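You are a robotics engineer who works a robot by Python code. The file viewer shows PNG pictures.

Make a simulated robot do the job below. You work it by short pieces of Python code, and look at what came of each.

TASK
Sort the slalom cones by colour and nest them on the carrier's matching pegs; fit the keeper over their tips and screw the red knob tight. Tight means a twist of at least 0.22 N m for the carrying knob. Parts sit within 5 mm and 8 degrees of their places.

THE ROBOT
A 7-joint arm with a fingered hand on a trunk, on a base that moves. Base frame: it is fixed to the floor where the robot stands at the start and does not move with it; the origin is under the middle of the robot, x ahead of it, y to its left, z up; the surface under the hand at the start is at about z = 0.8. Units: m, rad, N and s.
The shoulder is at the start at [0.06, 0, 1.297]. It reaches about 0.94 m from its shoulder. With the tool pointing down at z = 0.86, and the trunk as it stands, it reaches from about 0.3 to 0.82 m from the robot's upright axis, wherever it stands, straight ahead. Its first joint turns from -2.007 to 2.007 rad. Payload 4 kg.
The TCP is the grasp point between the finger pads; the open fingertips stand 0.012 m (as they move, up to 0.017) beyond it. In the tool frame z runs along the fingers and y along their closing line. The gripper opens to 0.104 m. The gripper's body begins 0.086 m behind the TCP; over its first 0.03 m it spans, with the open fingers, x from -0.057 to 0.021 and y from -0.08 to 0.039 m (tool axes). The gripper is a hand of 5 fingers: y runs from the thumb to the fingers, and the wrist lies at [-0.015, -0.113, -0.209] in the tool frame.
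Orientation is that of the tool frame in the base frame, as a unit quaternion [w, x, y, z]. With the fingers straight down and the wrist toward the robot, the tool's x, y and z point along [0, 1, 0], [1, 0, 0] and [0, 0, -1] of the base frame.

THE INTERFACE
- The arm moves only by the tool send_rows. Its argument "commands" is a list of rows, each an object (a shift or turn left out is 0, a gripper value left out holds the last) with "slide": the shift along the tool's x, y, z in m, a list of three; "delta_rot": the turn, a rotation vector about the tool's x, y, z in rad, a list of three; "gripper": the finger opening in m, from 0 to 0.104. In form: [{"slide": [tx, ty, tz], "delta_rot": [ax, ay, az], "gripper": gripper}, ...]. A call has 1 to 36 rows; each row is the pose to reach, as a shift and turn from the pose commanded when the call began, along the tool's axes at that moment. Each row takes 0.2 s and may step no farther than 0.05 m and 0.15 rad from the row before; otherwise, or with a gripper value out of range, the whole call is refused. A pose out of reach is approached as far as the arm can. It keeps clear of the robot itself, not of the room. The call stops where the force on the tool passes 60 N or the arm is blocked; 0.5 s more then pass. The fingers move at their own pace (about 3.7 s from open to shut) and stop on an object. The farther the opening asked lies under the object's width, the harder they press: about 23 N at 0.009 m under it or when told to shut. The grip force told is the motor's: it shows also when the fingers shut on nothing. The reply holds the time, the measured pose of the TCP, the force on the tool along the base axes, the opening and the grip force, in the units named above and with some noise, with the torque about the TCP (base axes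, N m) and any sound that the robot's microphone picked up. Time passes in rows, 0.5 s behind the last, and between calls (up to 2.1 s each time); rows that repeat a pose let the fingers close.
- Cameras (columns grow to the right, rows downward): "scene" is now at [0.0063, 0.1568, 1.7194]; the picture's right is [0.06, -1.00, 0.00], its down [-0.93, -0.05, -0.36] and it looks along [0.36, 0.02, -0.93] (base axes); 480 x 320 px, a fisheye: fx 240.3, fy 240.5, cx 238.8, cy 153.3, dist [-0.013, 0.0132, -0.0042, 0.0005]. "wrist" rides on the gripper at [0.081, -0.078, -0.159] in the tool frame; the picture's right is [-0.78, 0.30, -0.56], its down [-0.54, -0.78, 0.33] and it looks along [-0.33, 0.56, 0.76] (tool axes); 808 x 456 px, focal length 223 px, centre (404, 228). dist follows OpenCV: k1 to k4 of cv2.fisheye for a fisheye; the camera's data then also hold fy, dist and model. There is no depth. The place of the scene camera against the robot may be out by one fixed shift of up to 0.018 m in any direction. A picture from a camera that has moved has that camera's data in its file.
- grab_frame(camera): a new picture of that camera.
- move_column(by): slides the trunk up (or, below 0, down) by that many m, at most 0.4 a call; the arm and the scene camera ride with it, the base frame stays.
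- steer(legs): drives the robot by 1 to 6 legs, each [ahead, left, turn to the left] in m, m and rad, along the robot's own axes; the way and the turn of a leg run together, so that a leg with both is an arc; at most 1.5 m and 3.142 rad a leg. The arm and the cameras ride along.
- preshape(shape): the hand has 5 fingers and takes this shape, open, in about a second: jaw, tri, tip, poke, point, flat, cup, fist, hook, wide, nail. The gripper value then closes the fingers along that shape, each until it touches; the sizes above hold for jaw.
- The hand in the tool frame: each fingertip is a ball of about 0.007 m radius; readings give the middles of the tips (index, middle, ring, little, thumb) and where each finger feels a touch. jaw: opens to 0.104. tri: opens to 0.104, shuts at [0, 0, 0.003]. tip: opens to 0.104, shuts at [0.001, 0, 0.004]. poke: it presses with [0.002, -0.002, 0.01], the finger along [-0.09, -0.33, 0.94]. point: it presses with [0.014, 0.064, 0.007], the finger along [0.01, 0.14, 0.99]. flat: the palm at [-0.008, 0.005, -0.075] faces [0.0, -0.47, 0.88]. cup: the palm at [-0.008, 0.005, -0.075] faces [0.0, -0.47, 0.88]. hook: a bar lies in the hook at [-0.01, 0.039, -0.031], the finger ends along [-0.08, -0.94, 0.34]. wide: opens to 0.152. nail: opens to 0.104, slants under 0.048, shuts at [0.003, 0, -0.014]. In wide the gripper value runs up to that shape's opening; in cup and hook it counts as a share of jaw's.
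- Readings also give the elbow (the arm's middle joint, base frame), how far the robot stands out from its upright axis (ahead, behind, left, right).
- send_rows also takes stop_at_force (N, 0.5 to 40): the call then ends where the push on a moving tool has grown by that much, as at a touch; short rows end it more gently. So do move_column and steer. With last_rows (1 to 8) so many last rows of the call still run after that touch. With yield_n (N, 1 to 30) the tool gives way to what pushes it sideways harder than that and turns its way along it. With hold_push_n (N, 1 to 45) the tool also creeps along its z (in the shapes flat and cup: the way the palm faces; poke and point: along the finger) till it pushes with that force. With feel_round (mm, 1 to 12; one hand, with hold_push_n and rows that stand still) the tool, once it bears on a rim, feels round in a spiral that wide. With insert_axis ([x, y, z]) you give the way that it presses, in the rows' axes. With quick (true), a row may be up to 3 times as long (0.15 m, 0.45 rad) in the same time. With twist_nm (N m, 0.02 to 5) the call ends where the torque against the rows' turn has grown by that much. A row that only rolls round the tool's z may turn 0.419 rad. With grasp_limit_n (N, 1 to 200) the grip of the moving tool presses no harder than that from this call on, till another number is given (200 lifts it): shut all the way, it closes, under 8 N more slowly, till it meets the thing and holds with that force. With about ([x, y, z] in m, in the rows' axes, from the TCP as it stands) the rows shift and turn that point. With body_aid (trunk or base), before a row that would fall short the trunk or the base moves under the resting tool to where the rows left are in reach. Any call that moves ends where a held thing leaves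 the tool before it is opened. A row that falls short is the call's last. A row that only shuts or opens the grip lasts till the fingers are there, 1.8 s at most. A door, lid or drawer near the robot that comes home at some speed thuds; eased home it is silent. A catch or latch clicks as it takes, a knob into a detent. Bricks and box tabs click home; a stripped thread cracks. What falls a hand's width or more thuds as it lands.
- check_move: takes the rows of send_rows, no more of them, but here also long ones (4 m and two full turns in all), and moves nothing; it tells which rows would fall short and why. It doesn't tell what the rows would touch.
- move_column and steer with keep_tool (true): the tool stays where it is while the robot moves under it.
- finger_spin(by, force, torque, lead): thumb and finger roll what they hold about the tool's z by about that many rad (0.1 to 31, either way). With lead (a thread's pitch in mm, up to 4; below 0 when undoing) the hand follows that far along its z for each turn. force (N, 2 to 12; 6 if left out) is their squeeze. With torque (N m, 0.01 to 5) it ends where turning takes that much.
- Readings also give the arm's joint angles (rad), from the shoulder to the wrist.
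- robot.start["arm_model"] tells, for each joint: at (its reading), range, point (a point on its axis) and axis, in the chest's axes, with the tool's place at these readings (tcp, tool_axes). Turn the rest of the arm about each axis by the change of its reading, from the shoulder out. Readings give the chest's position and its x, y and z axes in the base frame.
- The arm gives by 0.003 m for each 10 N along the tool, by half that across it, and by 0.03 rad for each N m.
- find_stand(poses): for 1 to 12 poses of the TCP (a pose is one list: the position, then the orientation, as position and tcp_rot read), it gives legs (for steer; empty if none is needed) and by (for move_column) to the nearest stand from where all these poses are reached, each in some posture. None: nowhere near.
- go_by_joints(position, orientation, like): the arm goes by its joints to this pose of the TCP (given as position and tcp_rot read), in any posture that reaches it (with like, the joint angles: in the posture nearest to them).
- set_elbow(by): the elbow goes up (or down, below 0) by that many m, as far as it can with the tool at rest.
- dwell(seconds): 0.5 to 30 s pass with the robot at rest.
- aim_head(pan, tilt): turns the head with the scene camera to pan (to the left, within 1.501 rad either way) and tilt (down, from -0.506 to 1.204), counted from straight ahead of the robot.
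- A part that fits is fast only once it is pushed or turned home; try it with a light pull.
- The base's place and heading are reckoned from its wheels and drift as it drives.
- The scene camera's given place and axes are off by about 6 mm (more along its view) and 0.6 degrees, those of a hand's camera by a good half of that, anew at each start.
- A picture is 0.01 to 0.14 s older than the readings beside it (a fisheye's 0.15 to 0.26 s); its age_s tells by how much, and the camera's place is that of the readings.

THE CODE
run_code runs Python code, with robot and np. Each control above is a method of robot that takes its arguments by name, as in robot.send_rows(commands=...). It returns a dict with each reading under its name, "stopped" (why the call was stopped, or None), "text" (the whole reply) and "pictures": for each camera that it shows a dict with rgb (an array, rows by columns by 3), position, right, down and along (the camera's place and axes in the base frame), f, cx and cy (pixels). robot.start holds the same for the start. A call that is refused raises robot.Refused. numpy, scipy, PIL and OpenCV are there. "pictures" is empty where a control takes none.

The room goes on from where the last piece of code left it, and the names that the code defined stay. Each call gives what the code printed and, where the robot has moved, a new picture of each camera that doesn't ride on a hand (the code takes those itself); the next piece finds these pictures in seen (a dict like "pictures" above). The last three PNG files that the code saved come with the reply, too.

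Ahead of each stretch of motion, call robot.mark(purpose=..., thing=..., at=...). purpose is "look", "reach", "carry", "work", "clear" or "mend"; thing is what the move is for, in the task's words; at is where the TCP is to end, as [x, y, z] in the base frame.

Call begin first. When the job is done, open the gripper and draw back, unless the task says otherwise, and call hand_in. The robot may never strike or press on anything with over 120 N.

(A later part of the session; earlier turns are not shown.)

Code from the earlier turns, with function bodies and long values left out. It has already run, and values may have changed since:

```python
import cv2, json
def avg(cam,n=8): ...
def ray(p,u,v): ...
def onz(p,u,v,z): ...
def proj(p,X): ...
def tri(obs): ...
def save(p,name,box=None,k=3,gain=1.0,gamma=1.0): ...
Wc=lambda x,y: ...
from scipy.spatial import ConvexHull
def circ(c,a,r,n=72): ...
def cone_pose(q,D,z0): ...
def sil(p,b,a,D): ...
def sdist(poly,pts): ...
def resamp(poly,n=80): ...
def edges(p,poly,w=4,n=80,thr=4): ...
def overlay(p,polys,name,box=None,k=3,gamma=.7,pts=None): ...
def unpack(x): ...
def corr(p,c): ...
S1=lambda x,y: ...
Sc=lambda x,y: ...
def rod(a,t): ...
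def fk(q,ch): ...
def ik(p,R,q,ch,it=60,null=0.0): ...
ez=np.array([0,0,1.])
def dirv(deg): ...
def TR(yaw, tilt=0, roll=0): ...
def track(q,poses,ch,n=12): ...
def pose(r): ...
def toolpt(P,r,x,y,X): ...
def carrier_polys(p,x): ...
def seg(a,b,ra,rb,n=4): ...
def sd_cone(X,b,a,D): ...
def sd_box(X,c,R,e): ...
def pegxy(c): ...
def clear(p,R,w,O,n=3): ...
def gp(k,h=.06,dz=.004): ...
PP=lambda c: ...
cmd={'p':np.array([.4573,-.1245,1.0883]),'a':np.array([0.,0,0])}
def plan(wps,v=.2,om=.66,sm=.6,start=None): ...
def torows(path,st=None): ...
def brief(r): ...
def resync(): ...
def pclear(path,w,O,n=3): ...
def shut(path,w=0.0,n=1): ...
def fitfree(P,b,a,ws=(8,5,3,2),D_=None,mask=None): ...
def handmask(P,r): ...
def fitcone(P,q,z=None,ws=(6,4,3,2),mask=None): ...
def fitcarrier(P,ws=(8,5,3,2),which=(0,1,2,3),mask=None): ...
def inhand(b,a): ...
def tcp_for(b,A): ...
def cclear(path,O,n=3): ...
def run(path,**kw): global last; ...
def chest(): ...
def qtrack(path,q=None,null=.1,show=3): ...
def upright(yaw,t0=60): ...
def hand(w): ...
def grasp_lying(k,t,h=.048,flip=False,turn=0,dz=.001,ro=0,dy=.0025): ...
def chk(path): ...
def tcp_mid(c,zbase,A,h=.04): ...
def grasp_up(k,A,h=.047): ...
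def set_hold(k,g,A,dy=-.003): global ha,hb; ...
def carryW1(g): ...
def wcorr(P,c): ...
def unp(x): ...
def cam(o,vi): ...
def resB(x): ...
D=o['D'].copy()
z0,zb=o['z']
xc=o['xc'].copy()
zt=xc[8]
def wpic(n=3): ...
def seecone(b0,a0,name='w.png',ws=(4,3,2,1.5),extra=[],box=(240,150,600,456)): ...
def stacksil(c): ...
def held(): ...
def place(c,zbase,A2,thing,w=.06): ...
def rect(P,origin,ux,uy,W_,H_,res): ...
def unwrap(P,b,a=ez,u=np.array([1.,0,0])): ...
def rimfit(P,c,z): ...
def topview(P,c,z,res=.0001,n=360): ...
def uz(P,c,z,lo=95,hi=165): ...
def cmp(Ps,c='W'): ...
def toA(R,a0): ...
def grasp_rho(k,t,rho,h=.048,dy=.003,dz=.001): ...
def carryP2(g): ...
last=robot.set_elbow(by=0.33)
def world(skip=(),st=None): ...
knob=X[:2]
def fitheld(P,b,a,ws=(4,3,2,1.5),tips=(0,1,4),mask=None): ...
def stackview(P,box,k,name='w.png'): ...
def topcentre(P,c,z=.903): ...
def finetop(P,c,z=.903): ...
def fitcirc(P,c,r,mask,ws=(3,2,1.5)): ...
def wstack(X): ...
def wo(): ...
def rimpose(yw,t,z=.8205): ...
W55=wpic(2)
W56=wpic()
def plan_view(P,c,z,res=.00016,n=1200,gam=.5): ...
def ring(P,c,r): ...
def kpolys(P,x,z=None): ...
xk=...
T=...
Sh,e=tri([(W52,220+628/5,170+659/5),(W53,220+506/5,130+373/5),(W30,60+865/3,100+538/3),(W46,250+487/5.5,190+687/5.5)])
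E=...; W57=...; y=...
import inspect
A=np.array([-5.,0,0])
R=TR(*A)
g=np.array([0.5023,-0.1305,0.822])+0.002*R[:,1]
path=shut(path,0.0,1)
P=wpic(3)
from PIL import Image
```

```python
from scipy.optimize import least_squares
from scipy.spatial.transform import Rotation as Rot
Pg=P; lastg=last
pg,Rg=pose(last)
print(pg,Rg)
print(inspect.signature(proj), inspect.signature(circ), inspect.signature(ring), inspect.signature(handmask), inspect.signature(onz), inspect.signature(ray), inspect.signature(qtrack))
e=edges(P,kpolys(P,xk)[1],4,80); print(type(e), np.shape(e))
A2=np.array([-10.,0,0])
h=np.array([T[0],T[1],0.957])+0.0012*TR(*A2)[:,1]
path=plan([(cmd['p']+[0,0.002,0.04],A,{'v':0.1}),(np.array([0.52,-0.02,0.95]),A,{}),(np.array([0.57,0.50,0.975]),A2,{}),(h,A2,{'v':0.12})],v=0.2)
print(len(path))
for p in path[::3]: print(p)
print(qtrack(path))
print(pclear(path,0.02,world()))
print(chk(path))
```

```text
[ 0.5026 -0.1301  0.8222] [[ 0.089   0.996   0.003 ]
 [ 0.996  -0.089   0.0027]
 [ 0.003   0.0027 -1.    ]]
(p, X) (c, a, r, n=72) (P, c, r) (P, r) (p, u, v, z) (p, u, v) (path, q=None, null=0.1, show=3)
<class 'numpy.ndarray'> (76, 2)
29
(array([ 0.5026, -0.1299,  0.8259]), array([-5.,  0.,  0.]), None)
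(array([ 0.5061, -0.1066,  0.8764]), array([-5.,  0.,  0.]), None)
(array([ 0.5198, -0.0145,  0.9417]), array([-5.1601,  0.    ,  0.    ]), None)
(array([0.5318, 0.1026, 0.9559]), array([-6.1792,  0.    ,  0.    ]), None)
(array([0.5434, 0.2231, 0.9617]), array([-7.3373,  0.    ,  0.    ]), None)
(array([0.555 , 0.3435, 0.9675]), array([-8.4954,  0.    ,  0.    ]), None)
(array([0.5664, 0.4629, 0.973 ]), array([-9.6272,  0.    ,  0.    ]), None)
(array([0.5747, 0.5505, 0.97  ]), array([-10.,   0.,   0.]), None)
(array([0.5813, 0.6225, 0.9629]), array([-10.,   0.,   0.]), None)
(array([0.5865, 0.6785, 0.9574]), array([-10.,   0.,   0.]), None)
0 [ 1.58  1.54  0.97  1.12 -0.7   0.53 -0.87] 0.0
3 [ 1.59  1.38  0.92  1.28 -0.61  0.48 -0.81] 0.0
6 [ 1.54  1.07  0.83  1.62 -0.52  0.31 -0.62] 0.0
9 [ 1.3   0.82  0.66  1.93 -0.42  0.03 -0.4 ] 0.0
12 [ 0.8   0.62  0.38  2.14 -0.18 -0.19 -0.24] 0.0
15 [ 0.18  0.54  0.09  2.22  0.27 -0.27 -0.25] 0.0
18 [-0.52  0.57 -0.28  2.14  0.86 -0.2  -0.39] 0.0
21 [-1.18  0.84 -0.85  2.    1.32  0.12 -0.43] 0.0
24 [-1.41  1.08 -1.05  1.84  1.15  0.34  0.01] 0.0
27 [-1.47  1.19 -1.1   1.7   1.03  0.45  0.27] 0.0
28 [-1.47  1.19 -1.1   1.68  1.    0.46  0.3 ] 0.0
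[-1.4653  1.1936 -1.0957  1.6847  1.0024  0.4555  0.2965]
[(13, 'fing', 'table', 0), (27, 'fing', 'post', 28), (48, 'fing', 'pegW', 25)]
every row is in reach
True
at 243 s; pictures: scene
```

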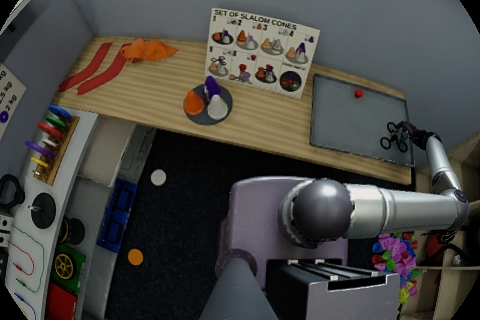

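```python
robot.mark(purpose='carry', thing='keeper', at=[float(T[0]),float(T[1]),0.907])
run(path, grasp_limit_n=9)
P=wpic(4); W58=P
save(P,'w.png',(260,150,520,390),4,1.0,0.6)
```

```text
t 250.2 stop None p [0.5901 0.6823 0.956 ] err mm [ 3.2 -0.6 -1. ] deg [-0.1 -0.1  0.2] F [-0.4, -0.4, 0.2] w 0.0202 ff 9.3 
 q [-1.449, 1.164, -1.072, 1.693, 0.963, 0.428, 0.307] chest [0.0724, 0.3765, 1.1976]
  | touch: [[0.0059, 0.0108, 0.0045], [-0.0069, 0.0118, 0.0035], -, -, [-0.0011, -0.0146, 0.0035]]
  | joints allow a turn about the tool's z of: [2.443, -4.014]
at 250 s; pictures: scene, w.png
```

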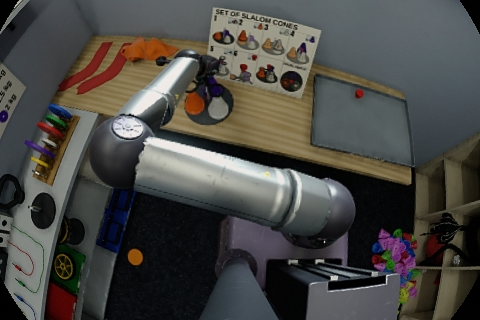

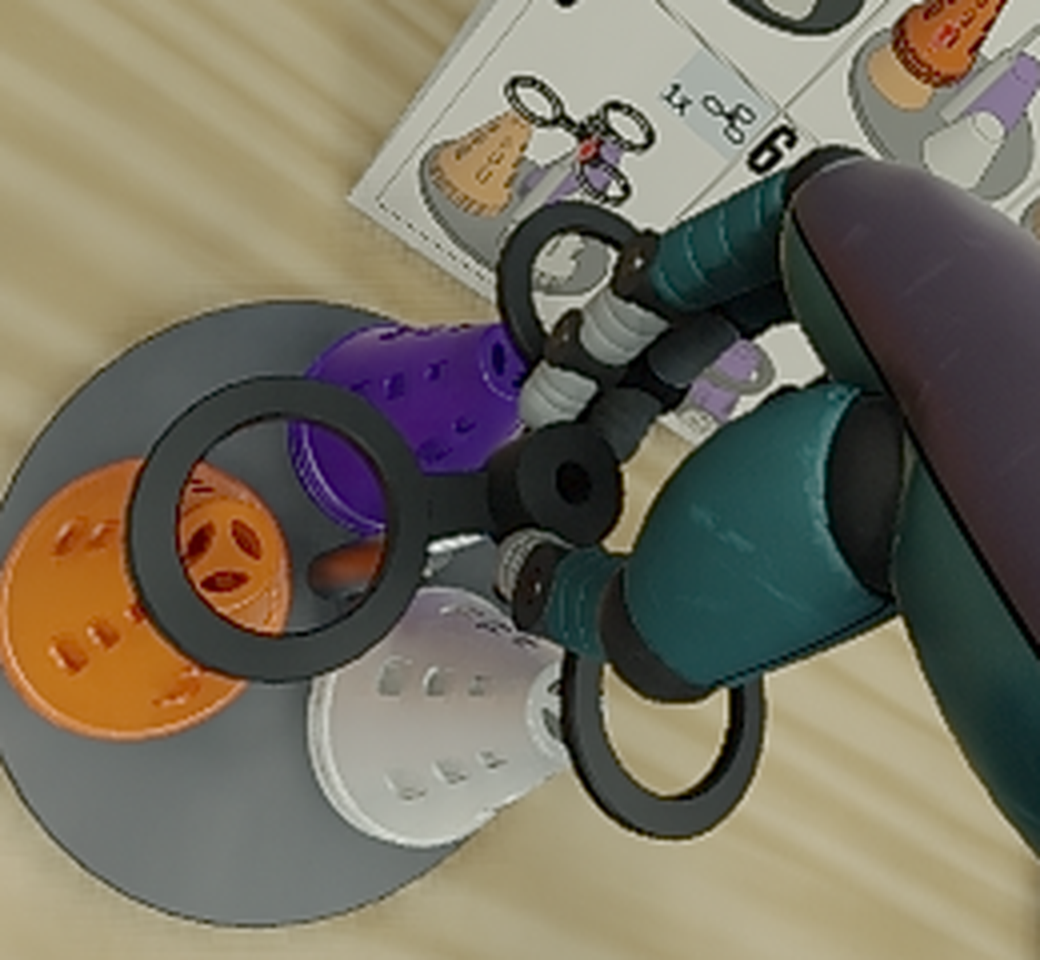

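```python
def kmodel(P,c,Rk,Ro=xk[4],Ri=0.0200,t=xk[5],rk=xk[3]):
    # c = centre of the underside; Rk = keeper axes (x along the first arm)
    out=[]
    for k in range(3):
        d=Rk@np.array([np.cos(2*np.pi*k/3),np.sin(2*np.pi*k/3),0])
        cc=c+rk*d
        pts=np.vstack([circ(cc,Rk[:,2],Ro),circ(cc+t*Rk[:,2],Rk[:,2],Ro)])
        uv=proj(P,pts); uv=uv[ConvexHull(uv).vertices]
        out.append(uv)
    return out
def kinner(P,c,Rk,Ri,t=xk[5],rk=xk[3]):
    out=[]
    for k in range(3):
        d=Rk@np.array([np.cos(2*np.pi*k/3),np.sin(2*np.pi*k/3),0])
        cc=c+rk*d
        a=proj(P,circ(cc,Rk[:,2],Ri)).astype(np.float32); b=proj(P,circ(cc+t*Rk[:,2],Rk[:,2],Ri)).astype(np.float32)
        a=a[ConvexHull(a).vertices]; b=b[ConvexHull(b).vertices]
        out.append((a.astype(float),b.astype(float)))
    return out
Rz=lambda a: Rot.from_rotvec([0,0,a]).as_matrix()
pn,Rn=pose(last)
# keeper in the grasp picture
c_g=np.array([0.5031,-0.1303,z0]); R_g=Rz(y[2])
ct=Rg.T@(c_g-pg); Rt=Rg.T@R_g
c_n=pn+Rn@ct; R_n=Rn@Rt
polys=kmodel(P,c_n,R_n)+[q for ab in kinner(P,c_n,R_n,0.0205) for q in ab]
polys+=[proj(P,circ(c_n+0.02*R_n[:,2],R_n[:,2],r_)) for r_ in (0.0045,0.014)]
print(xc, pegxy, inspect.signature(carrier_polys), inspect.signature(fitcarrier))
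polys+=[proj(P,circ(T,ez,0.004)),proj(P,circ(Sh,ez,0.008)),proj(P,circ(np.array([xc[0],xc[1],zt]),ez,0.008))]
polys+=[proj(P,circ(np.array([*pegxy[k_],0.902]),ez,0.0125)) for k_ in pegxy]
polys+=carrier_polys(P,xc)[:1]
overlay(P,polys,'o.png',(250,170,480,390),5,0.6)
print(c_n, c_n-T)
```

```text
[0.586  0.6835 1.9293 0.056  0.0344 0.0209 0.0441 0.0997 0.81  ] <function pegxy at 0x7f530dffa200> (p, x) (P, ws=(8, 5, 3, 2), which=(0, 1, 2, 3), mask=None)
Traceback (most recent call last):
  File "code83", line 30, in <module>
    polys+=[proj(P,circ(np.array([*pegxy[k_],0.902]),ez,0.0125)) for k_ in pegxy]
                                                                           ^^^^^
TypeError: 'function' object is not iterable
at 250 s; pictures: none, as the robot has not moved
```

```python
PG={'O':(0.5664,0.736),'W':(0.5504,0.6403),'P':(0.6412,0.6743)}
polys+=[proj(P,circ(np.array([*PG[k_],0.902]),ez,0.0125)) for k_ in PG]
polys+=carrier_polys(P,xc)[:1]
overlay(P,polys,'o.png',(250,170,480,390),5,0.6)
print(c_n, c_n-T, D)
```

```text
[0.5905 0.682  0.9382] [ 0.0048 -0.0011  0.0161] [0.0383 0.012  0.08  ]
at 250 s; pictures: o.png
```

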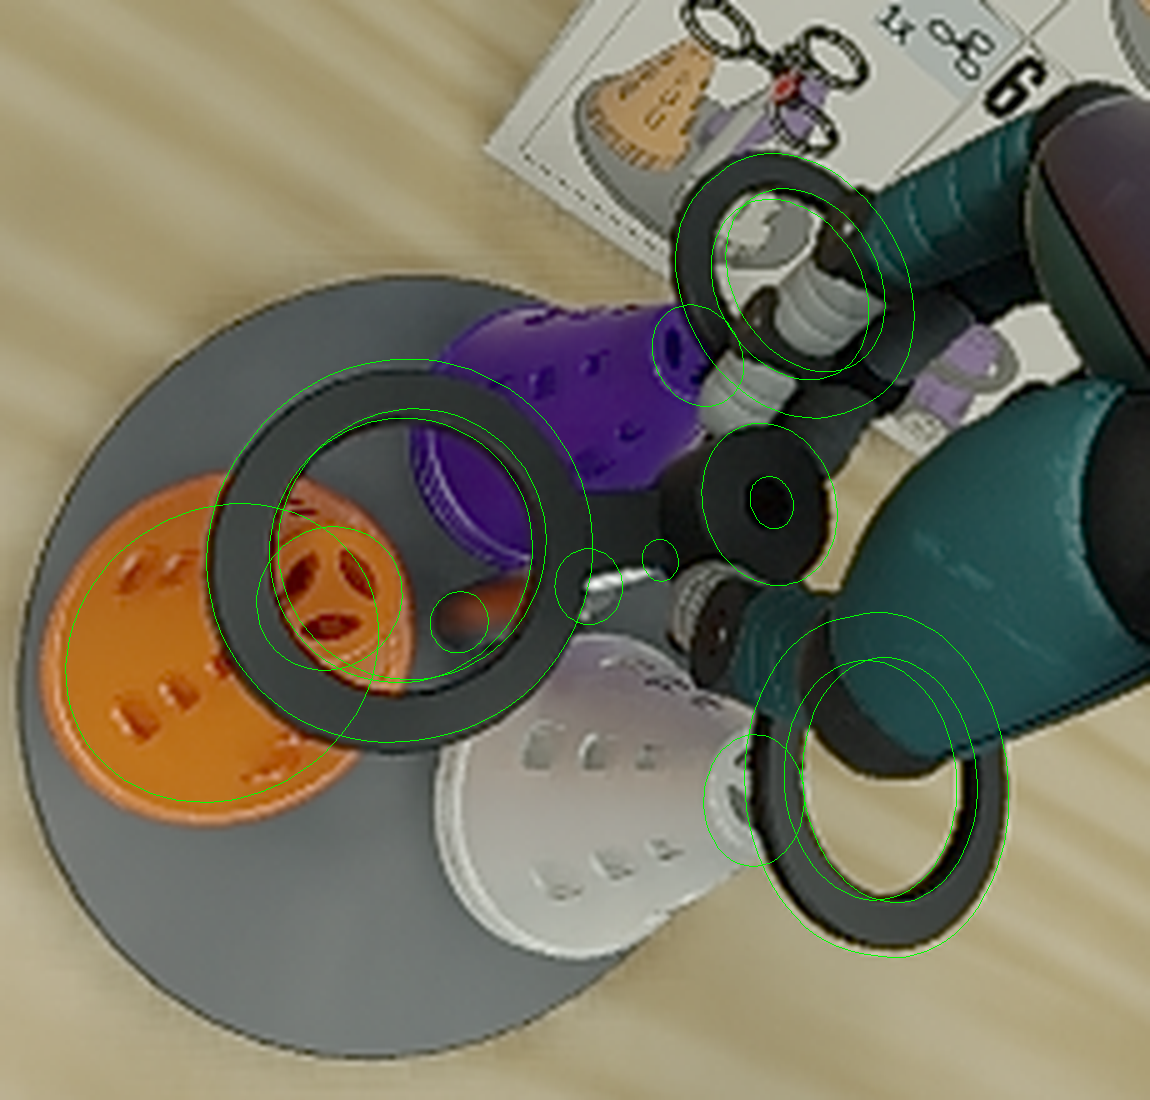

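```python
def kin2(P,c,Rk,Ri=0.0205):
    out=[]
    for a,b in kinner(P,c,Rk,Ri):
        _,I=cv2.intersectConvexConvex(a.astype(np.float32),b.astype(np.float32))
        I=I.reshape(-1,2).astype(float); out.append(I[ConvexHull(I).vertices])
    return out
def fitkeeper(P,r,c0,R0,masks=None,ws=(4,2.5,1.5),free=True):
    hm=handmask(P,r)
    x=np.zeros(7); x[6]=0.0205
    def mod(x):
        c=c0+x[:3]; Rk=Rot.from_rotvec(x[3:6]).as_matrix()@R0
        return c,Rk
    for w_ in ws:
        c,Rk=mod(x)
        polys=kmodel(P,c,Rk)+kin2(P,c,Rk,x[6])
        E=[]
        for q in polys:
            e=edges(P,q,w_,90)
            if callable(hm): keep=np.array([hm(u) for u in e])
            else: keep=np.array([hm[int(round(v)),int(round(u))] for u,v in e])
            E.append((e,keep))
        return E,hm
E,hm=fitkeeper(P,last,c_n,R_n)
print(type(hm),[ (len(e),k.sum()) for e,k in E])
```

```text
Traceback (most recent call last):
  File "code85", line 23, in <module>
    E,hm=fitkeeper(P,last,c_n,R_n)
         ~~~~~~~~~^^^^^^^^^^^^^^^^
  File "code85", line 19, in fitkeeper
    if callable(hm): keep=np.array([hm(u) for u in e])
                                    ~~^^^
  File "code12", line 19, in <lambda>
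    return lambda E:(np.linalg.norm(E[:,None]-U[None],axis=2)>rr).all(1)
                                    ~~~~~~~~~^~~~~~~~
ValueError: operands could not be broadcast together with shapes (2,1) (1,67,2)
at 250 s; pictures: none, as the robot has not moved
```

```python
def fitkeeper(P,r,c0,R0,ws=(4,2.5,1.5),extra=None):
    hm=handmask(P,r)
    x=np.zeros(7); x[6]=0.0205
    def mod(x):
        return c0+x[:3], Rot.from_rotvec(x[3:6]).as_matrix()@R0
    def pol(x):
        c,Rk=mod(x); return kmodel(P,c,Rk)+kin2(P,c,Rk,x[6])
    for w_ in ws:
        E=[]
        for q in pol(x):
            e=edges(P,q,w_,90,10)
            if len(e): e=e[hm(e)]
            if extra is not None and len(e): e=e[extra(e)]
            E.append(e)
        f=lambda x: np.concatenate([sdist(q,e) for q,e in zip(pol(x),E) if len(e)])
        s_=least_squares(f,x,loss='cauchy',f_scale=0.3,x_scale=[1e-3]*3+[1e-2]*3+[1e-3],diff_step=None,jac=lambda x: np.stack([(f(x+d)-f(x-d))/(2*np.abs(d).sum()) for d in np.diag([5e-5]*3+[5e-4]*3+[5e-5])],1))
        x=s_.x
    return mod(x),x,pol(x),np.vstack([e for e in E if len(e)]),np.median(np.abs(s_.fun))
(cg_,Rg_),x_,pl,E_,m_=fitkeeper(Pg,lastg,c_g,R_g); print('grasp',cg_,Rg_[:,2],np.degrees(np.arctan2(Rg_[1,0],Rg_[0,0])),x_[6],m_)
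(ck,Rk_),x_,pl,E_,m_=fitkeeper(P,last,c_n,R_n); print('now',ck,Rk_[:,2],np.degrees(np.arctan2(Rk_[1,0],Rk_[0,0])),x_[6],m_)
# plate
def fitplate(P,mask,ws=(4,2,1.5),freez=False):
    x=np.array([xc[0],xc[1],zt])
    def pol(x):
        pts=np.vstack([circ(np.array([x[0],x[1],x[2]]),ez,0.1,144),circ(np.array([x[0],x[1],x[2]-0.008]),ez,0.1,144)])
        uv=proj(P,pts); return uv[ConvexHull(uv).vertices]
    for w_ in ws:
        e=edges(P,pol(x),w_,200,6); e=e[mask(e)]
        s_=least_squares(lambda v: np.r_[sdist(pol(v),e),(0 if freez else 1e4)*(v[2]-zt)],x,loss='soft_l1',f_scale=0.3,x_scale=1e-3); x=s_.x
    return x,pol(x),e,np.median(np.abs(s_.fun))
mk=lambda e:(e[:,0]<345)
xp,pp,ep,mp=fitplate(P,mk); print('plate',xp,mp)
print(fitplate(P,mk,freez=True)[0])
overlay(P,pl+[pp]+[proj(P,circ(ck+0.02*Rk_[:,2],Rk_[:,2],r_)) for r_ in (0.0045,0.014)],'o.png',(245,170,475,390),5,0.6,np.vstack([E_,ep]))
save(P,'w.png',(350,250,430,310),12,1,0.5)
```

```text
grasp [ 0.5037 -0.1294  0.8044] [ 0.0042 -0.0078  1.    ] -3.638880566402988 0.020626717910589724 0.2456993290242384
now [0.5904 0.6823 0.9378] [0.0002 0.001  1.    ] -7.4419271753073435 0.02076317239195659 0.24432786202550155
plate [0.587  0.6832 0.81  ] 0.22729577903365128
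[0.587  0.6832 0.8093]
at 250 s; pictures: o.png, w.png
```

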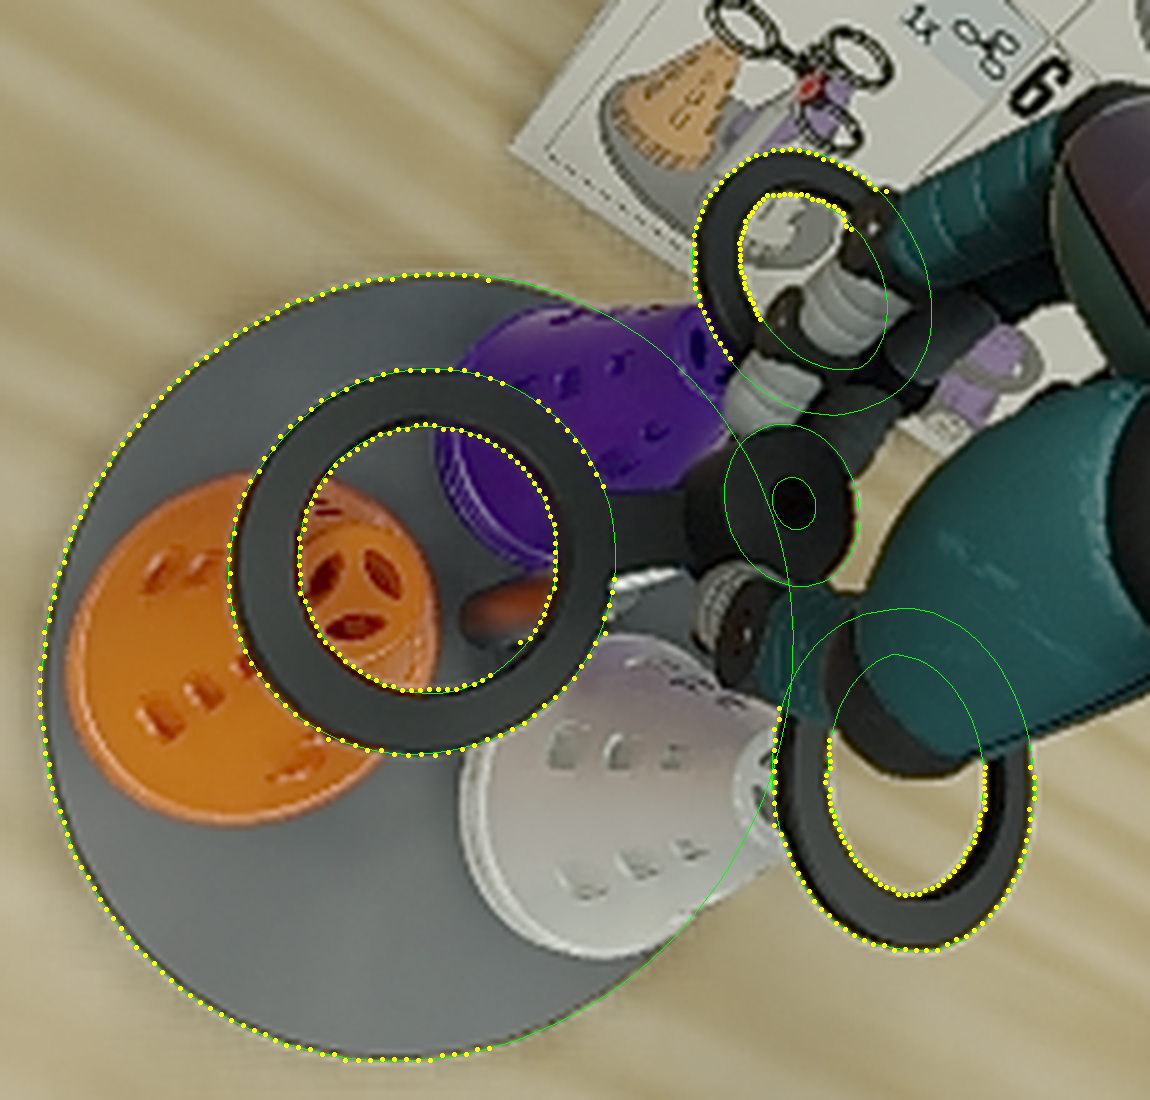

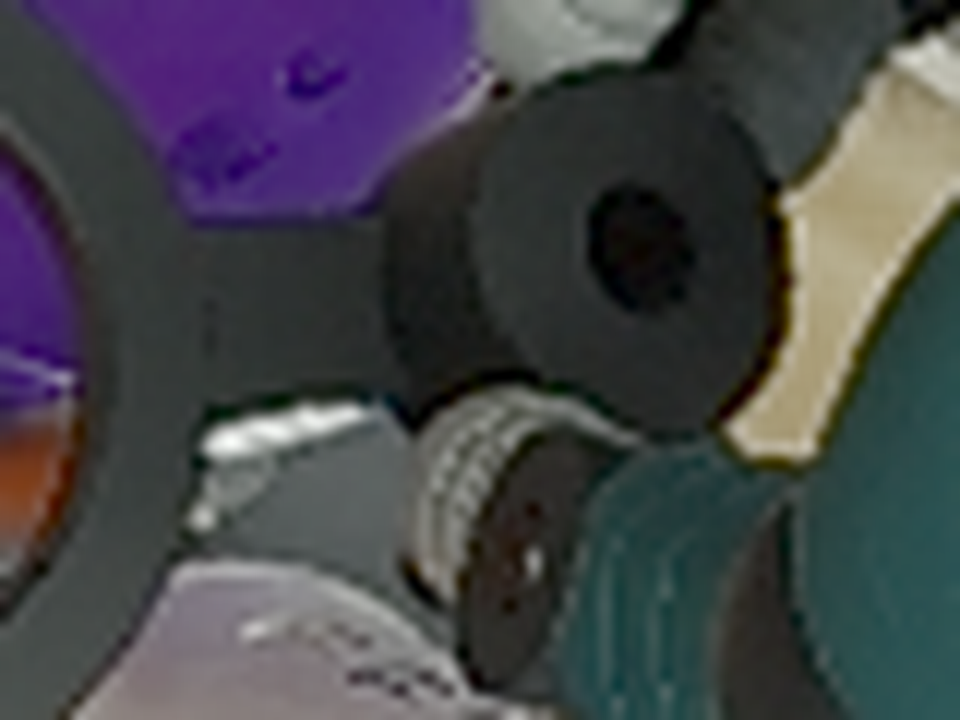

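```python
A3=np.array([-12.,0,0])
tgt=cmd['p']+np.array([xp[0]-ck[0],xp[1]-ck[1],0.9245-ck[2]])
path=plan([(tgt,A3,{'v':0.03})])
run(path)
def meas():
    global P,ck,Rk_,xp,ct,Rt
    P=wpic(4); pn,Rn=pose(last)
    (ck,Rk_),x_,pl,E_,m_=fitkeeper(P,last,pn+Rn@ct,Rn@Rt)
    print('keeper',ck,Rk_[:,2],np.degrees(np.arctan2(Rk_[1,0],Rk_[0,0])),x_[6],m_)
    ct=Rn.T@(ck-pn); Rt=Rn.T@Rk_; print('in tool',ct)
    xp,pp,ep,mp=fitplate(P,mk); print('plate',xp,mp,'diff mm',(xp-ck)[:2]*1e3)
    overlay(P,pl+[pp]+[proj(P,circ(ck+0.02*Rk_[:,2],Rk_[:,2],r_)) for r_ in (0.0045,0.014)],'o.png',(235,160,475,400),4,0.6,np.vstack([E_,ep]))
ct=Rn.T@(ck-pn); Rt=Rn.T@Rk_; print(ct)
meas()
```

```text
t 251.6 stop None p [0.5853 0.6835 0.9437] err mm [-1.5  0.3  1. ] deg [-0.4 -0.   0.1] F [-0.4, -0.7, -0.2] w 0.0202 ff 9.0 
 q [-1.466, 1.208, -1.077, 1.686, 0.965, 0.443, 0.37] chest [0.0723, 0.3766, 1.1976]
  | touch: [[0.0054, 0.0112, 0.0037], [-0.0058, 0.0119, 0.0045], -, -, [-0.0016, -0.0149, 0.0028]]
  | joints allow a turn about the tool's z of: [2.443, -4.189]
[0.0001 0.0002 0.0182]
keeper [0.5833 0.6829 0.925 ] [ 0.0117 -0.0142  0.9998] -8.26851206761977 0.02079840814266918 0.23298611353380538
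in tool [-0.0009 -0.0018  0.0187]
plate [0.5843 0.6821 0.81  ] 0.012682173994690071 diff mm [ 0.9715 -0.7612]
at 252 s; pictures: scene, o.png
```

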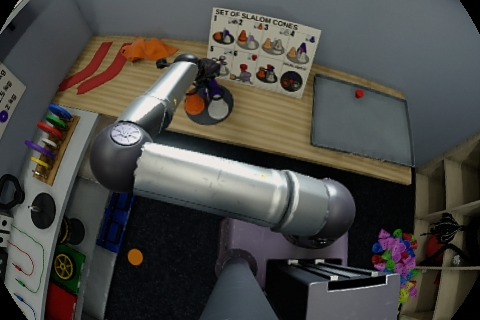

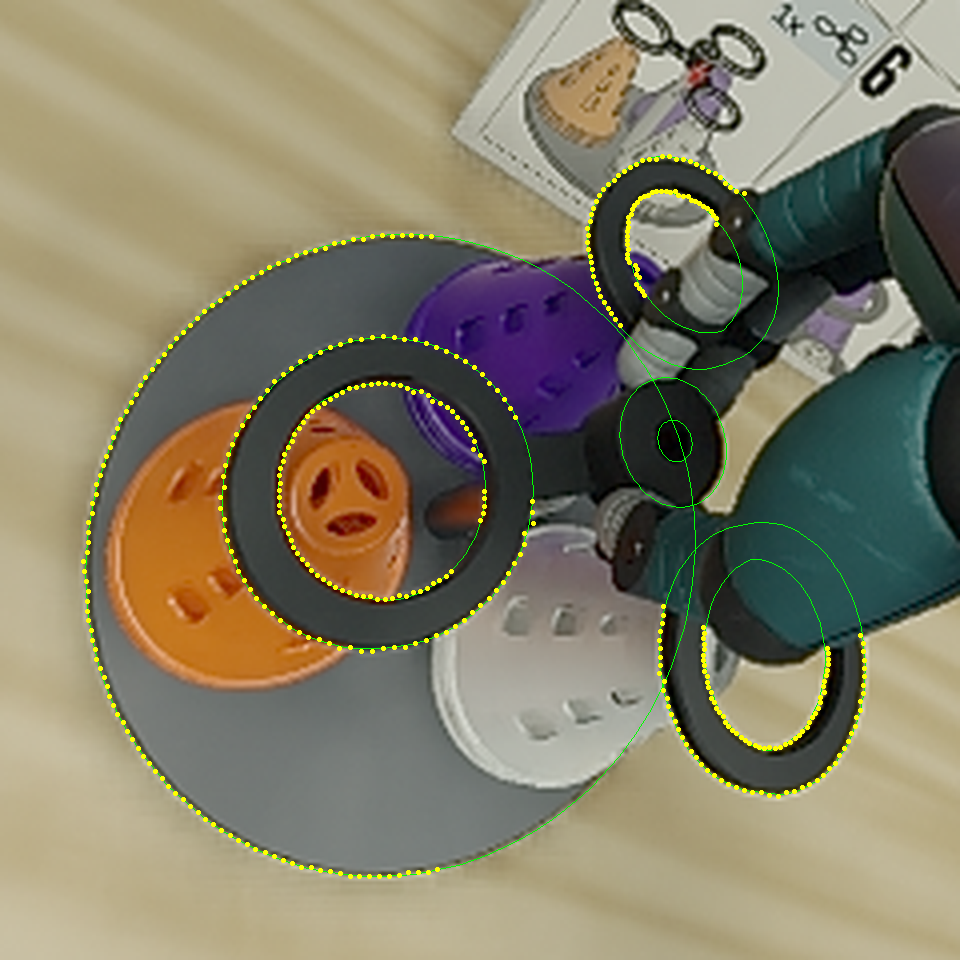

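```python
A4=np.array([-12.7,0,0])
t1=cmd['p']+np.array([0.0010,-0.0005,-0.0015])
t2=np.array([t1[0],t1[1],0.9055])
path=plan([(t1,A4,{'v':0.01}),(t2,A4,{'v':0.024})],sm=0.3)
print(len(path))
run(path,stop_at_force=3)
meas()
```

```text
10
t 253.9 stop None p [0.5852 0.6836 0.9062] err mm [-1.1  0.6  0.7] deg [ 0.   0.  -0.1] F [2.0, -0.5, 0.5] w 0.0221 ff 9.3 
 q [-1.435, 1.265, -1.014, 1.665, 0.997, 0.387, 0.396] chest [0.0726, 0.3765, 1.1976]
  | touch: [[0.0059, 0.0109, 0.0038], [-0.0057, 0.0119, 0.0048], -, -, [0.0002, -0.0151, 0.002]]
  | joints allow a turn about the tool's z of: [2.443, -4.189]
keeper [0.5856 0.6837 0.8887] [0.019  0.0011 0.9998] -10.972756468216655 0.020648643925664983 0.2058022890289135
in tool [0.0002 0.0004 0.0175]
plate [0.5865 0.6836 0.81  ] 0.2351614513062024 diff mm [ 0.9383 -0.0785]
at 254 s; pictures: scene, o.png
```

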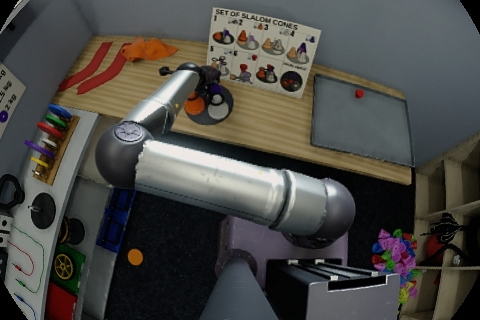

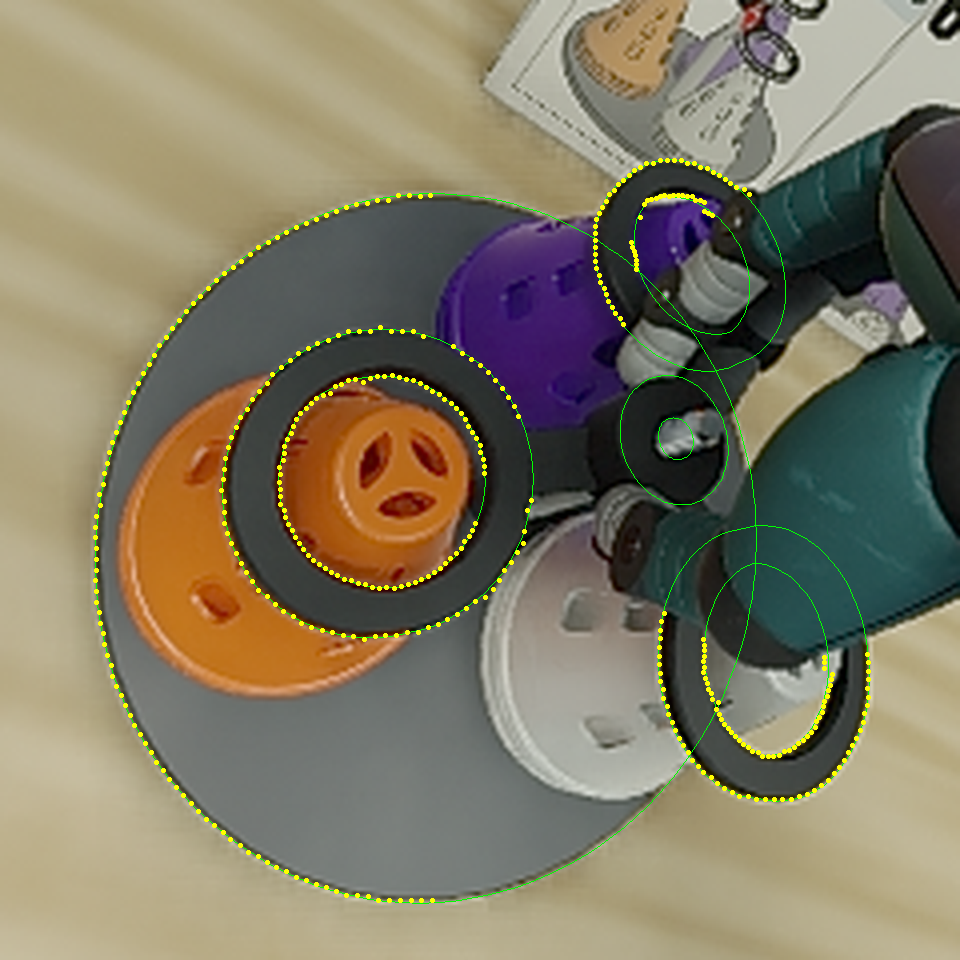

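```python
t3=cmd['p']+np.array([0.0007,0,-0.003])
robot.mark(purpose='work', thing='keeper', at=[float(v) for v in t3])
path=plan([(t3,np.array([-11.7,0,0]),{'v':0.006})],sm=0.2)
run(path,stop_at_force=3)
meas()
```

```text
t 255.2 stop stopped in row 4: the force on the tool changed by as much as was asked; the commanded pose now lies on the row's line, as far along as the tool got p [0.586  0.6833 0.9054] err mm [0. 0. 0.] deg [-0.  0.  0.] F [0.1, 0.8, 1.0] w 0.0225 ff 9.1 
 q [-1.426, 1.257, -1.0, 1.667, 0.997, 0.37, 0.372] chest [0.0723, 0.3765, 1.1975]
  | touch: [[0.0062, 0.0111, 0.0045], [-0.0062, 0.0118, 0.0031], -, -, [0.0, -0.015, 0.0022]]
  | joints allow a turn about the tool's z of: [2.443, -4.189]
  | stopped in row 4: the force on the tool changed by as much as was asked; the commanded pose now lies on the row's line, as far along as the tool got
keeper [0.5855 0.6837 0.8887] [ 0.015  -0.0026  0.9999] -10.26964792222935 0.020632441335472665 0.24341307642505522
in tool [ 0.0003 -0.0006  0.0167]
plate [0.5862 0.6836 0.81  ] 0.026996721063524798 diff mm [ 0.7666 -0.0783]
at 255 s; pictures: scene, o.png
```

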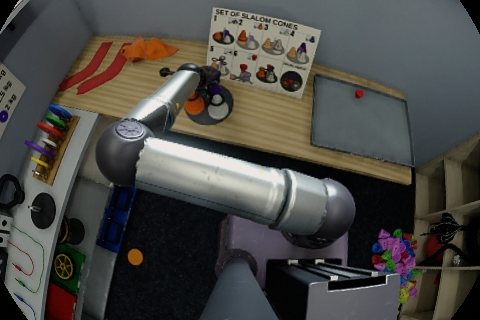

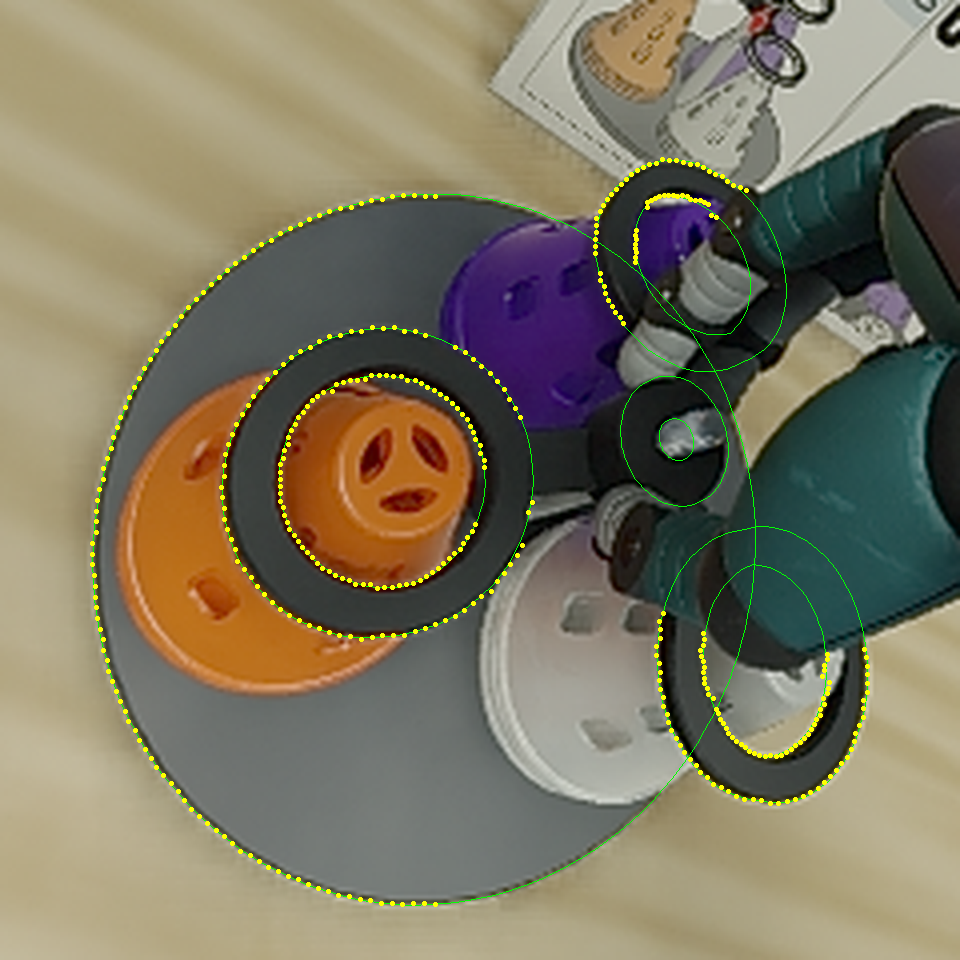

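```python
for nm_,Q_ in (('a',W57),('b',Pg),('c',W56),('d',W55)):
    uv=proj(Q_,np.array([[knob[0],knob[1],0.83]]))[0]
    print(nm_,uv,np.linalg.norm(np.array(Q_['position'])-[knob[0],knob[1],0.83]))
best=[]
for k_ in list(globals()):
    if k_[0]=='W' and k_[1:].isdigit() and isinstance(globals()[k_],dict):
        Q_=globals()[k_]; X_=np.array([knob[0],knob[1],0.83])
        uv=proj(Q_,X_[None])[0]; d_=X_-np.array(Q_['position'])
        if 20<uv[0]<790 and 20<uv[1]<436 and d_@np.array(Q_['along'])>0: best.append((round(float(d_@np.array(Q_['along'])),3),k_,uv.round()))
best.sort(key=lambda b:b[0]); print(best[:12])
tiles=[]
for d_,k_,uv in best[:8]:
    im=Image.fromarray(np.clip(globals()[k_]['rgb'],0,255).astype(np.uint8)).crop((int(uv[0]-45),int(uv[1]-45),int(uv[0]+45),int(uv[1]+45))).resize((360,360),Image.BICUBIC)
    tiles.append((255*(np.asarray(im)/255.)**0.7).astype(np.uint8))
Image.fromarray(np.vstack([np.hstack(tiles[:4]),np.hstack(tiles[4:8])])).save('k.png')
```

```text
a [314.641   63.1539] 0.33543791585979515
b [324.6342  35.0314] 0.3160255941094028
c [814.0995 101.4976] 0.6783389925048064
d [814.4243 101.5579] 0.6784042723885635
[(0.14, 'W2', array([134.,  68.])), (0.229, 'W25', array([488., 194.])), (0.238, 'W48', array([391., 234.])), (0.257, 'W57', array([315.,  63.])), (0.272, 'W24', array([473., 227.])), (0.282, 'W47', array([368., 258.])), (0.301, 'W10', array([445., 308.])), (0.313, 'W14', array([474., 289.])), (0.322, 'W18', array([465., 203.])), (0.34, 'W9', array([410., 303.])), (0.345, 'W29', array([516., 259.])), (0.346, 'W13', array([433., 292.]))]
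at 255 s; pictures: k.png
```

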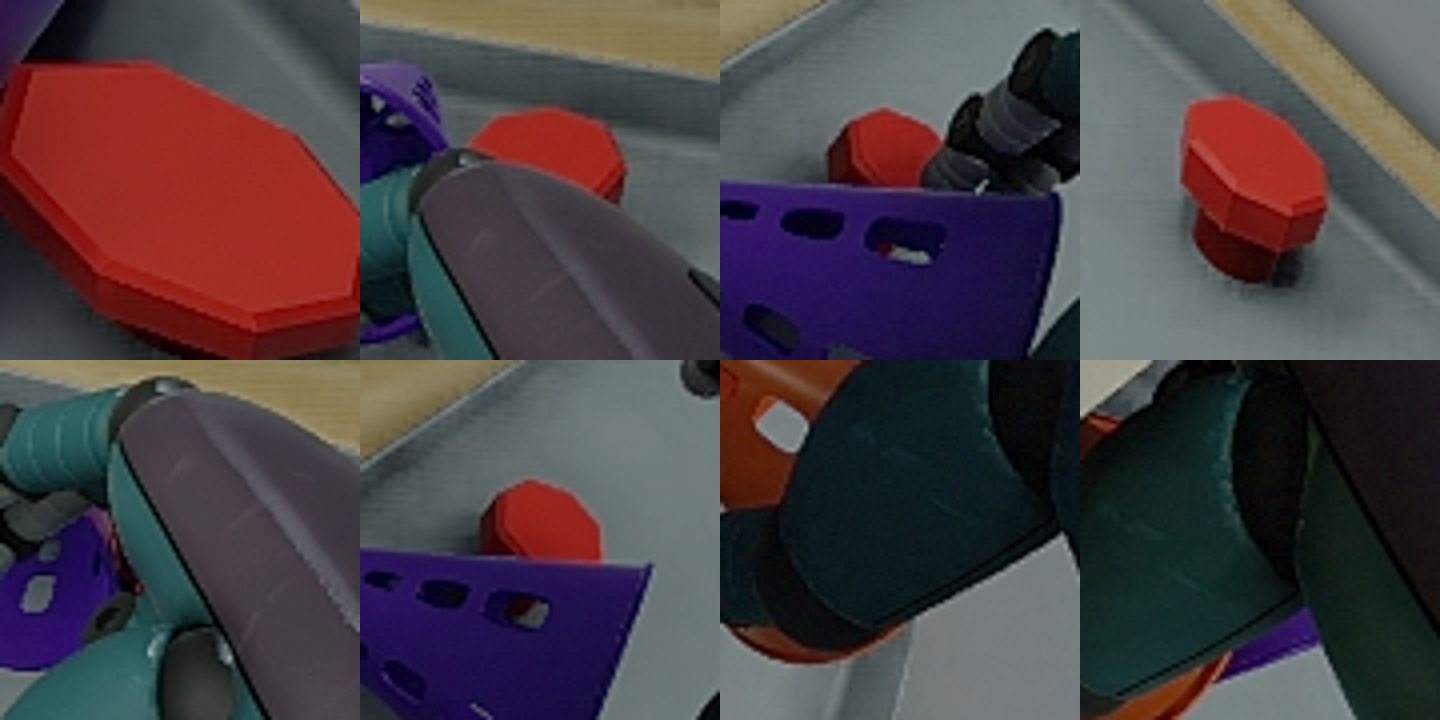

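```python
from matplotlib.path import Path as _Pth
```

```text
Traceback (most recent call last):
  File "code91", line 1, in <module>
    from matplotlib.path import Path as _Pth
ModuleNotFoundError: No module named 'matplotlib'
at 255 s; pictures: none, as the robot has not moved
```

```python
KD=np.array([0.0185,0.012,0.035,0.020])  # corner radius, stem radius, height, stem height
def knobpolys(P,c,Rk,KD):
    Rc,rs,H,hs=KD
    an=np.arange(8)*np.pi/4+np.pi/8
    o8=np.stack([np.cos(an),np.sin(an),0*an],1)
    head=np.vstack([o8*Rc+[0,0,hs],o8*Rc+[0,0,H-0.0015],o8*(Rc-0.0015)+[0,0,H]])@Rk.T+c
    an=np.arange(48)*np.pi/24; o=np.stack([np.cos(an),np.sin(an),0*an],1)
    stem=np.vstack([o*rs,o*rs+[0,0,hs]])@Rk.T+c
    out=[]
    for X_ in (head,stem):
        uv=proj(P,X_); out.append(uv[ConvexHull(uv).vertices])
    return out
def redcontour(P,uv,rad_=70,k=4):
    rgb=np.asarray(P['rgb'],float)
    u0,v0=max(0,int(uv[0]-rad_)),max(0,int(uv[1]-rad_))
    sub=rgb[v0:int(uv[1]+rad_),u0:int(uv[0]+rad_)]
    sub=cv2.resize(sub,None,fx=k,fy=k,interpolation=cv2.INTER_CUBIC)
    s_=(sub[...,0]-np.maximum(sub[...,1],sub[...,2]))/(sub.sum(2)+20)
    m=(s_>0.2).astype(np.uint8)
    cs_,_=cv2.findContours(m,cv2.RETR_EXTERNAL,cv2.CHAIN_APPROX_NONE)
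    c_=max(cs_,key=len).reshape(-1,2)[::3].astype(float)
    return (c_+0.5)/k-0.5+[u0,v0]
def kres(P,E,c,Rk,KD):
    a_,b_=knobpolys(P,c,Rk,KD)
    return np.minimum(sdist(a_,E),sdist(b_,E))
print(sdist(knobpolys(W57,np.array([*knob,z0]),np.eye(3),KD)[0],np.array([[0.,0.]])))
VV=[(Q_,redcontour(Q_,proj(Q_,np.array([[*knob,0.83]]))[0])) for Q_ in (W57,Pg)]
bs_=[]
for th in np.radians([0,11,22,33]):
    s_=least_squares(lambda v: np.concatenate([kres(Q_,E_,np.array([v[0],v[1],z0]),Rz(v[2]),v[3:]) for Q_,E_ in VV]),np.r_[knob,th,KD],x_scale=[1e-3,1e-3,.05]+[1e-3]*4,loss='soft_l1',f_scale=.5)
    bs_.append((s_.cost,s_.x)); print(s_.cost,s_.x,np.degrees(s_.x[2]))
xn=min(bs_,key=lambda b:b[0])[1]
overlay(W57,knobpolys(W57,np.array([*xn[:2],z0]),Rz(xn[2]),xn[3:]),'o.png',(275,25,355,105),10,0.6,VV[0][1])
```

```text
[301.9881]
35.47881018377884 [ 0.7016  0.0328 -0.32    0.0195  0.0113  0.0344  0.0193] -18.332980068388537
35.47881018377883 [ 0.7016  0.0328 -0.32    0.0195  0.0113  0.0344  0.0193] -18.332980057268387
35.478810183783175 [0.7016 0.0328 0.4654 0.0195 0.0113 0.0344 0.0193] 26.667019929126837
35.47881018373213 [0.7016 0.0328 0.4654 0.0195 0.0113 0.0344 0.0193] 26.667001419568397
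at 255 s; pictures: o.png
```

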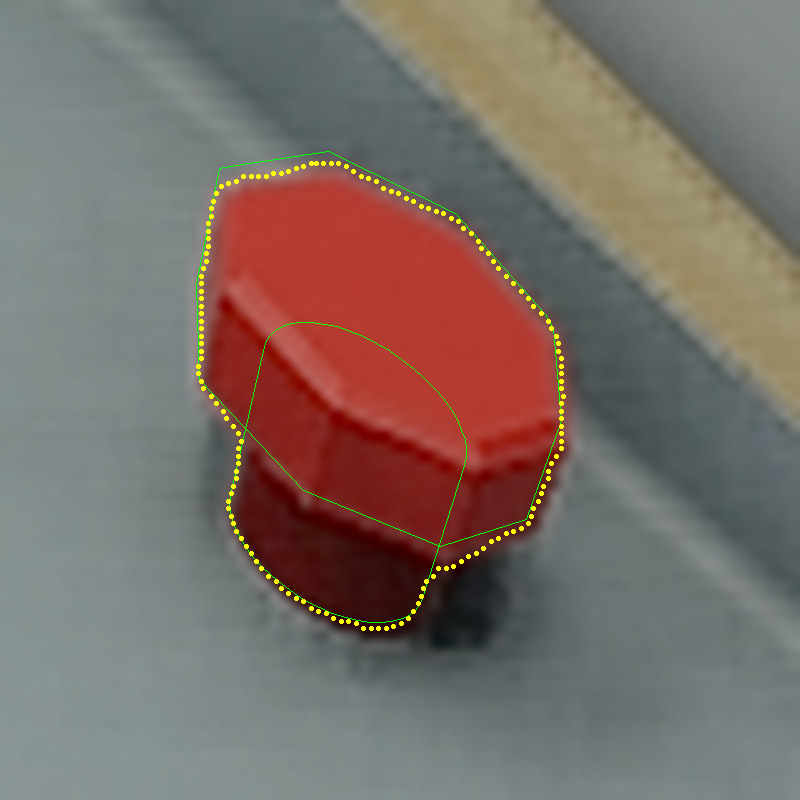

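```python
AK=np.array([-18.3,0,0])
hk=np.array([xn[0],xn[1],0.878])
p0=shut([],0.037,1)
up=cmd['p']+[0,0,0.045]
p1=plan([(up,cmd['a'],{'v':0.1,'g':0.037})])
p2=plan([(up,cmd['a'],{'v':0.1,'g':0.037}),(np.array([0.60,0.58,0.975]),np.array([-13.,0,0]),{'g':0.06}),(np.array([0.68,0.12,0.93]),AK,{'g':0.09}),(hk,AK,{'v':0.14,'g':0.104})],v=0.22)
path=p0+p2
print(len(path))
for p in path[::2]: print(p)
print(qtrack(path))
print(pclear(path[-10:],0.104,world()))
print(chk(path))
```

```text
23
(array([0.586 , 0.6833, 0.9054]), array([-11.929 ,  -0.1611,  -0.0168]), 0.037)
(array([0.586 , 0.6833, 0.9191]), array([-11.929 ,  -0.1611,  -0.0168]), 0.037)
(array([0.5891, 0.6608, 0.9503]), array([-12.1625,  -0.126 ,  -0.0132]), 0.06)
(array([0.5996, 0.587 , 0.9688]), array([-12.9429,  -0.0318,  -0.0033]), 0.06)
(array([0.6138, 0.5008, 0.9673]), array([-13.9121,   0.    ,   0.    ]), 0.09)
(array([0.6288, 0.4143, 0.9588]), array([-14.9087,   0.    ,   0.    ]), 0.09)
(array([0.6439, 0.3278, 0.9503]), array([-15.9054,   0.    ,   0.    ]), 0.09)
(array([0.6589, 0.2413, 0.9419]), array([-16.902,   0.   ,   0.   ]), 0.09)
(array([0.6738, 0.1566, 0.9325]), array([-17.8533,   0.    ,   0.    ]), 0.09)
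(array([0.6869, 0.0923, 0.913 ]), array([-18.2894,   0.    ,   0.    ]), 0.104)
(array([0.6976, 0.0489, 0.8876]), array([-18.3,   0. ,   0. ]), 0.104)
(array([0.7016, 0.0328, 0.878 ]), array([-18.3,   0. ,   0. ]), 0.104)
0 [-1.42  1.26 -0.99  1.66  0.98  0.37  0.39] 0.0
3 [-1.42  1.18 -1.01  1.69  0.9   0.39  0.41] 0.0
6 [-1.24  0.94 -0.91  1.86  0.86  0.23  0.17] 0.0
9 [-0.65  0.72 -0.5   1.96  0.77 -0.04 -0.17] 0.0
12 [-0.01  0.71 -0.12  1.92  0.48 -0.13 -0.26] 0.0
15 [ 0.43  0.82  0.09  1.73  0.25 -0.05 -0.34] 0.0
18 [ 0.68  1.    0.2   1.46  0.15  0.07 -0.44] 0.0
21 [ 0.76  1.15  0.25  1.25  0.1   0.14 -0.5 ] 0.0
22 [ 0.76  1.17  0.25  1.23  0.1   0.15 -0.51] 0.0
[ 0.7649  1.1673  0.249   1.2327  0.1021  0.1518 -0.5068]
[(8, 'fing', 'sheet', 0), (45, 'fing', 'knob', 9), (46, 'fing', 'rim', 9)]
every row is in reach
True
at 255 s; pictures: scene
```

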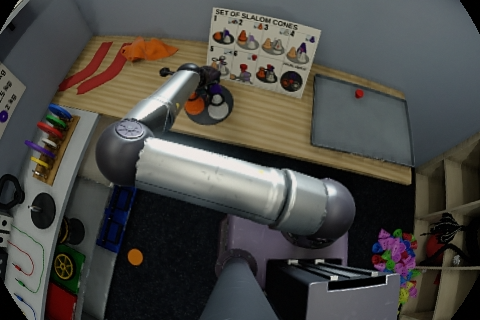

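```python
p2=plan([(up,cmd['a'],{'v':0.1,'g':0.037}),(np.array([0.585,0.58,0.97]),np.array([-13.,0,0]),{'g':0.037}),(np.array([0.61,0.27,0.95]),np.array([-16.5,0,0]),{'g':0.06}),(np.array([0.675,0.09,0.915]),AK,{'g':0.104}),(hk,AK,{'v':0.14,'g':0.104})],v=0.22)
path=p0+p2
print(len(path))
print(pclear(path[3:9],0.037,world()), pclear(path[8:17],0.065,world()), pclear(path[15:],0.104,world()))
print(chk(path))
```

```text
23
[(14, 'fing', 'post', 0), (26, 'fing', 'pegP', 0), (47, 'fing', 'pegW', 2)] [(54, 'fing', 'sheet', 5), (98, 'curl', 'sheet', 5), (104, 'palm', 'sheet', 6)] [(45, 'fing', 'knob', 5), (46, 'fing', 'rim', 7), (89, 'fing', 'sheet', 0)]
every row is in reach
True
at 255 s; pictures: scene
```

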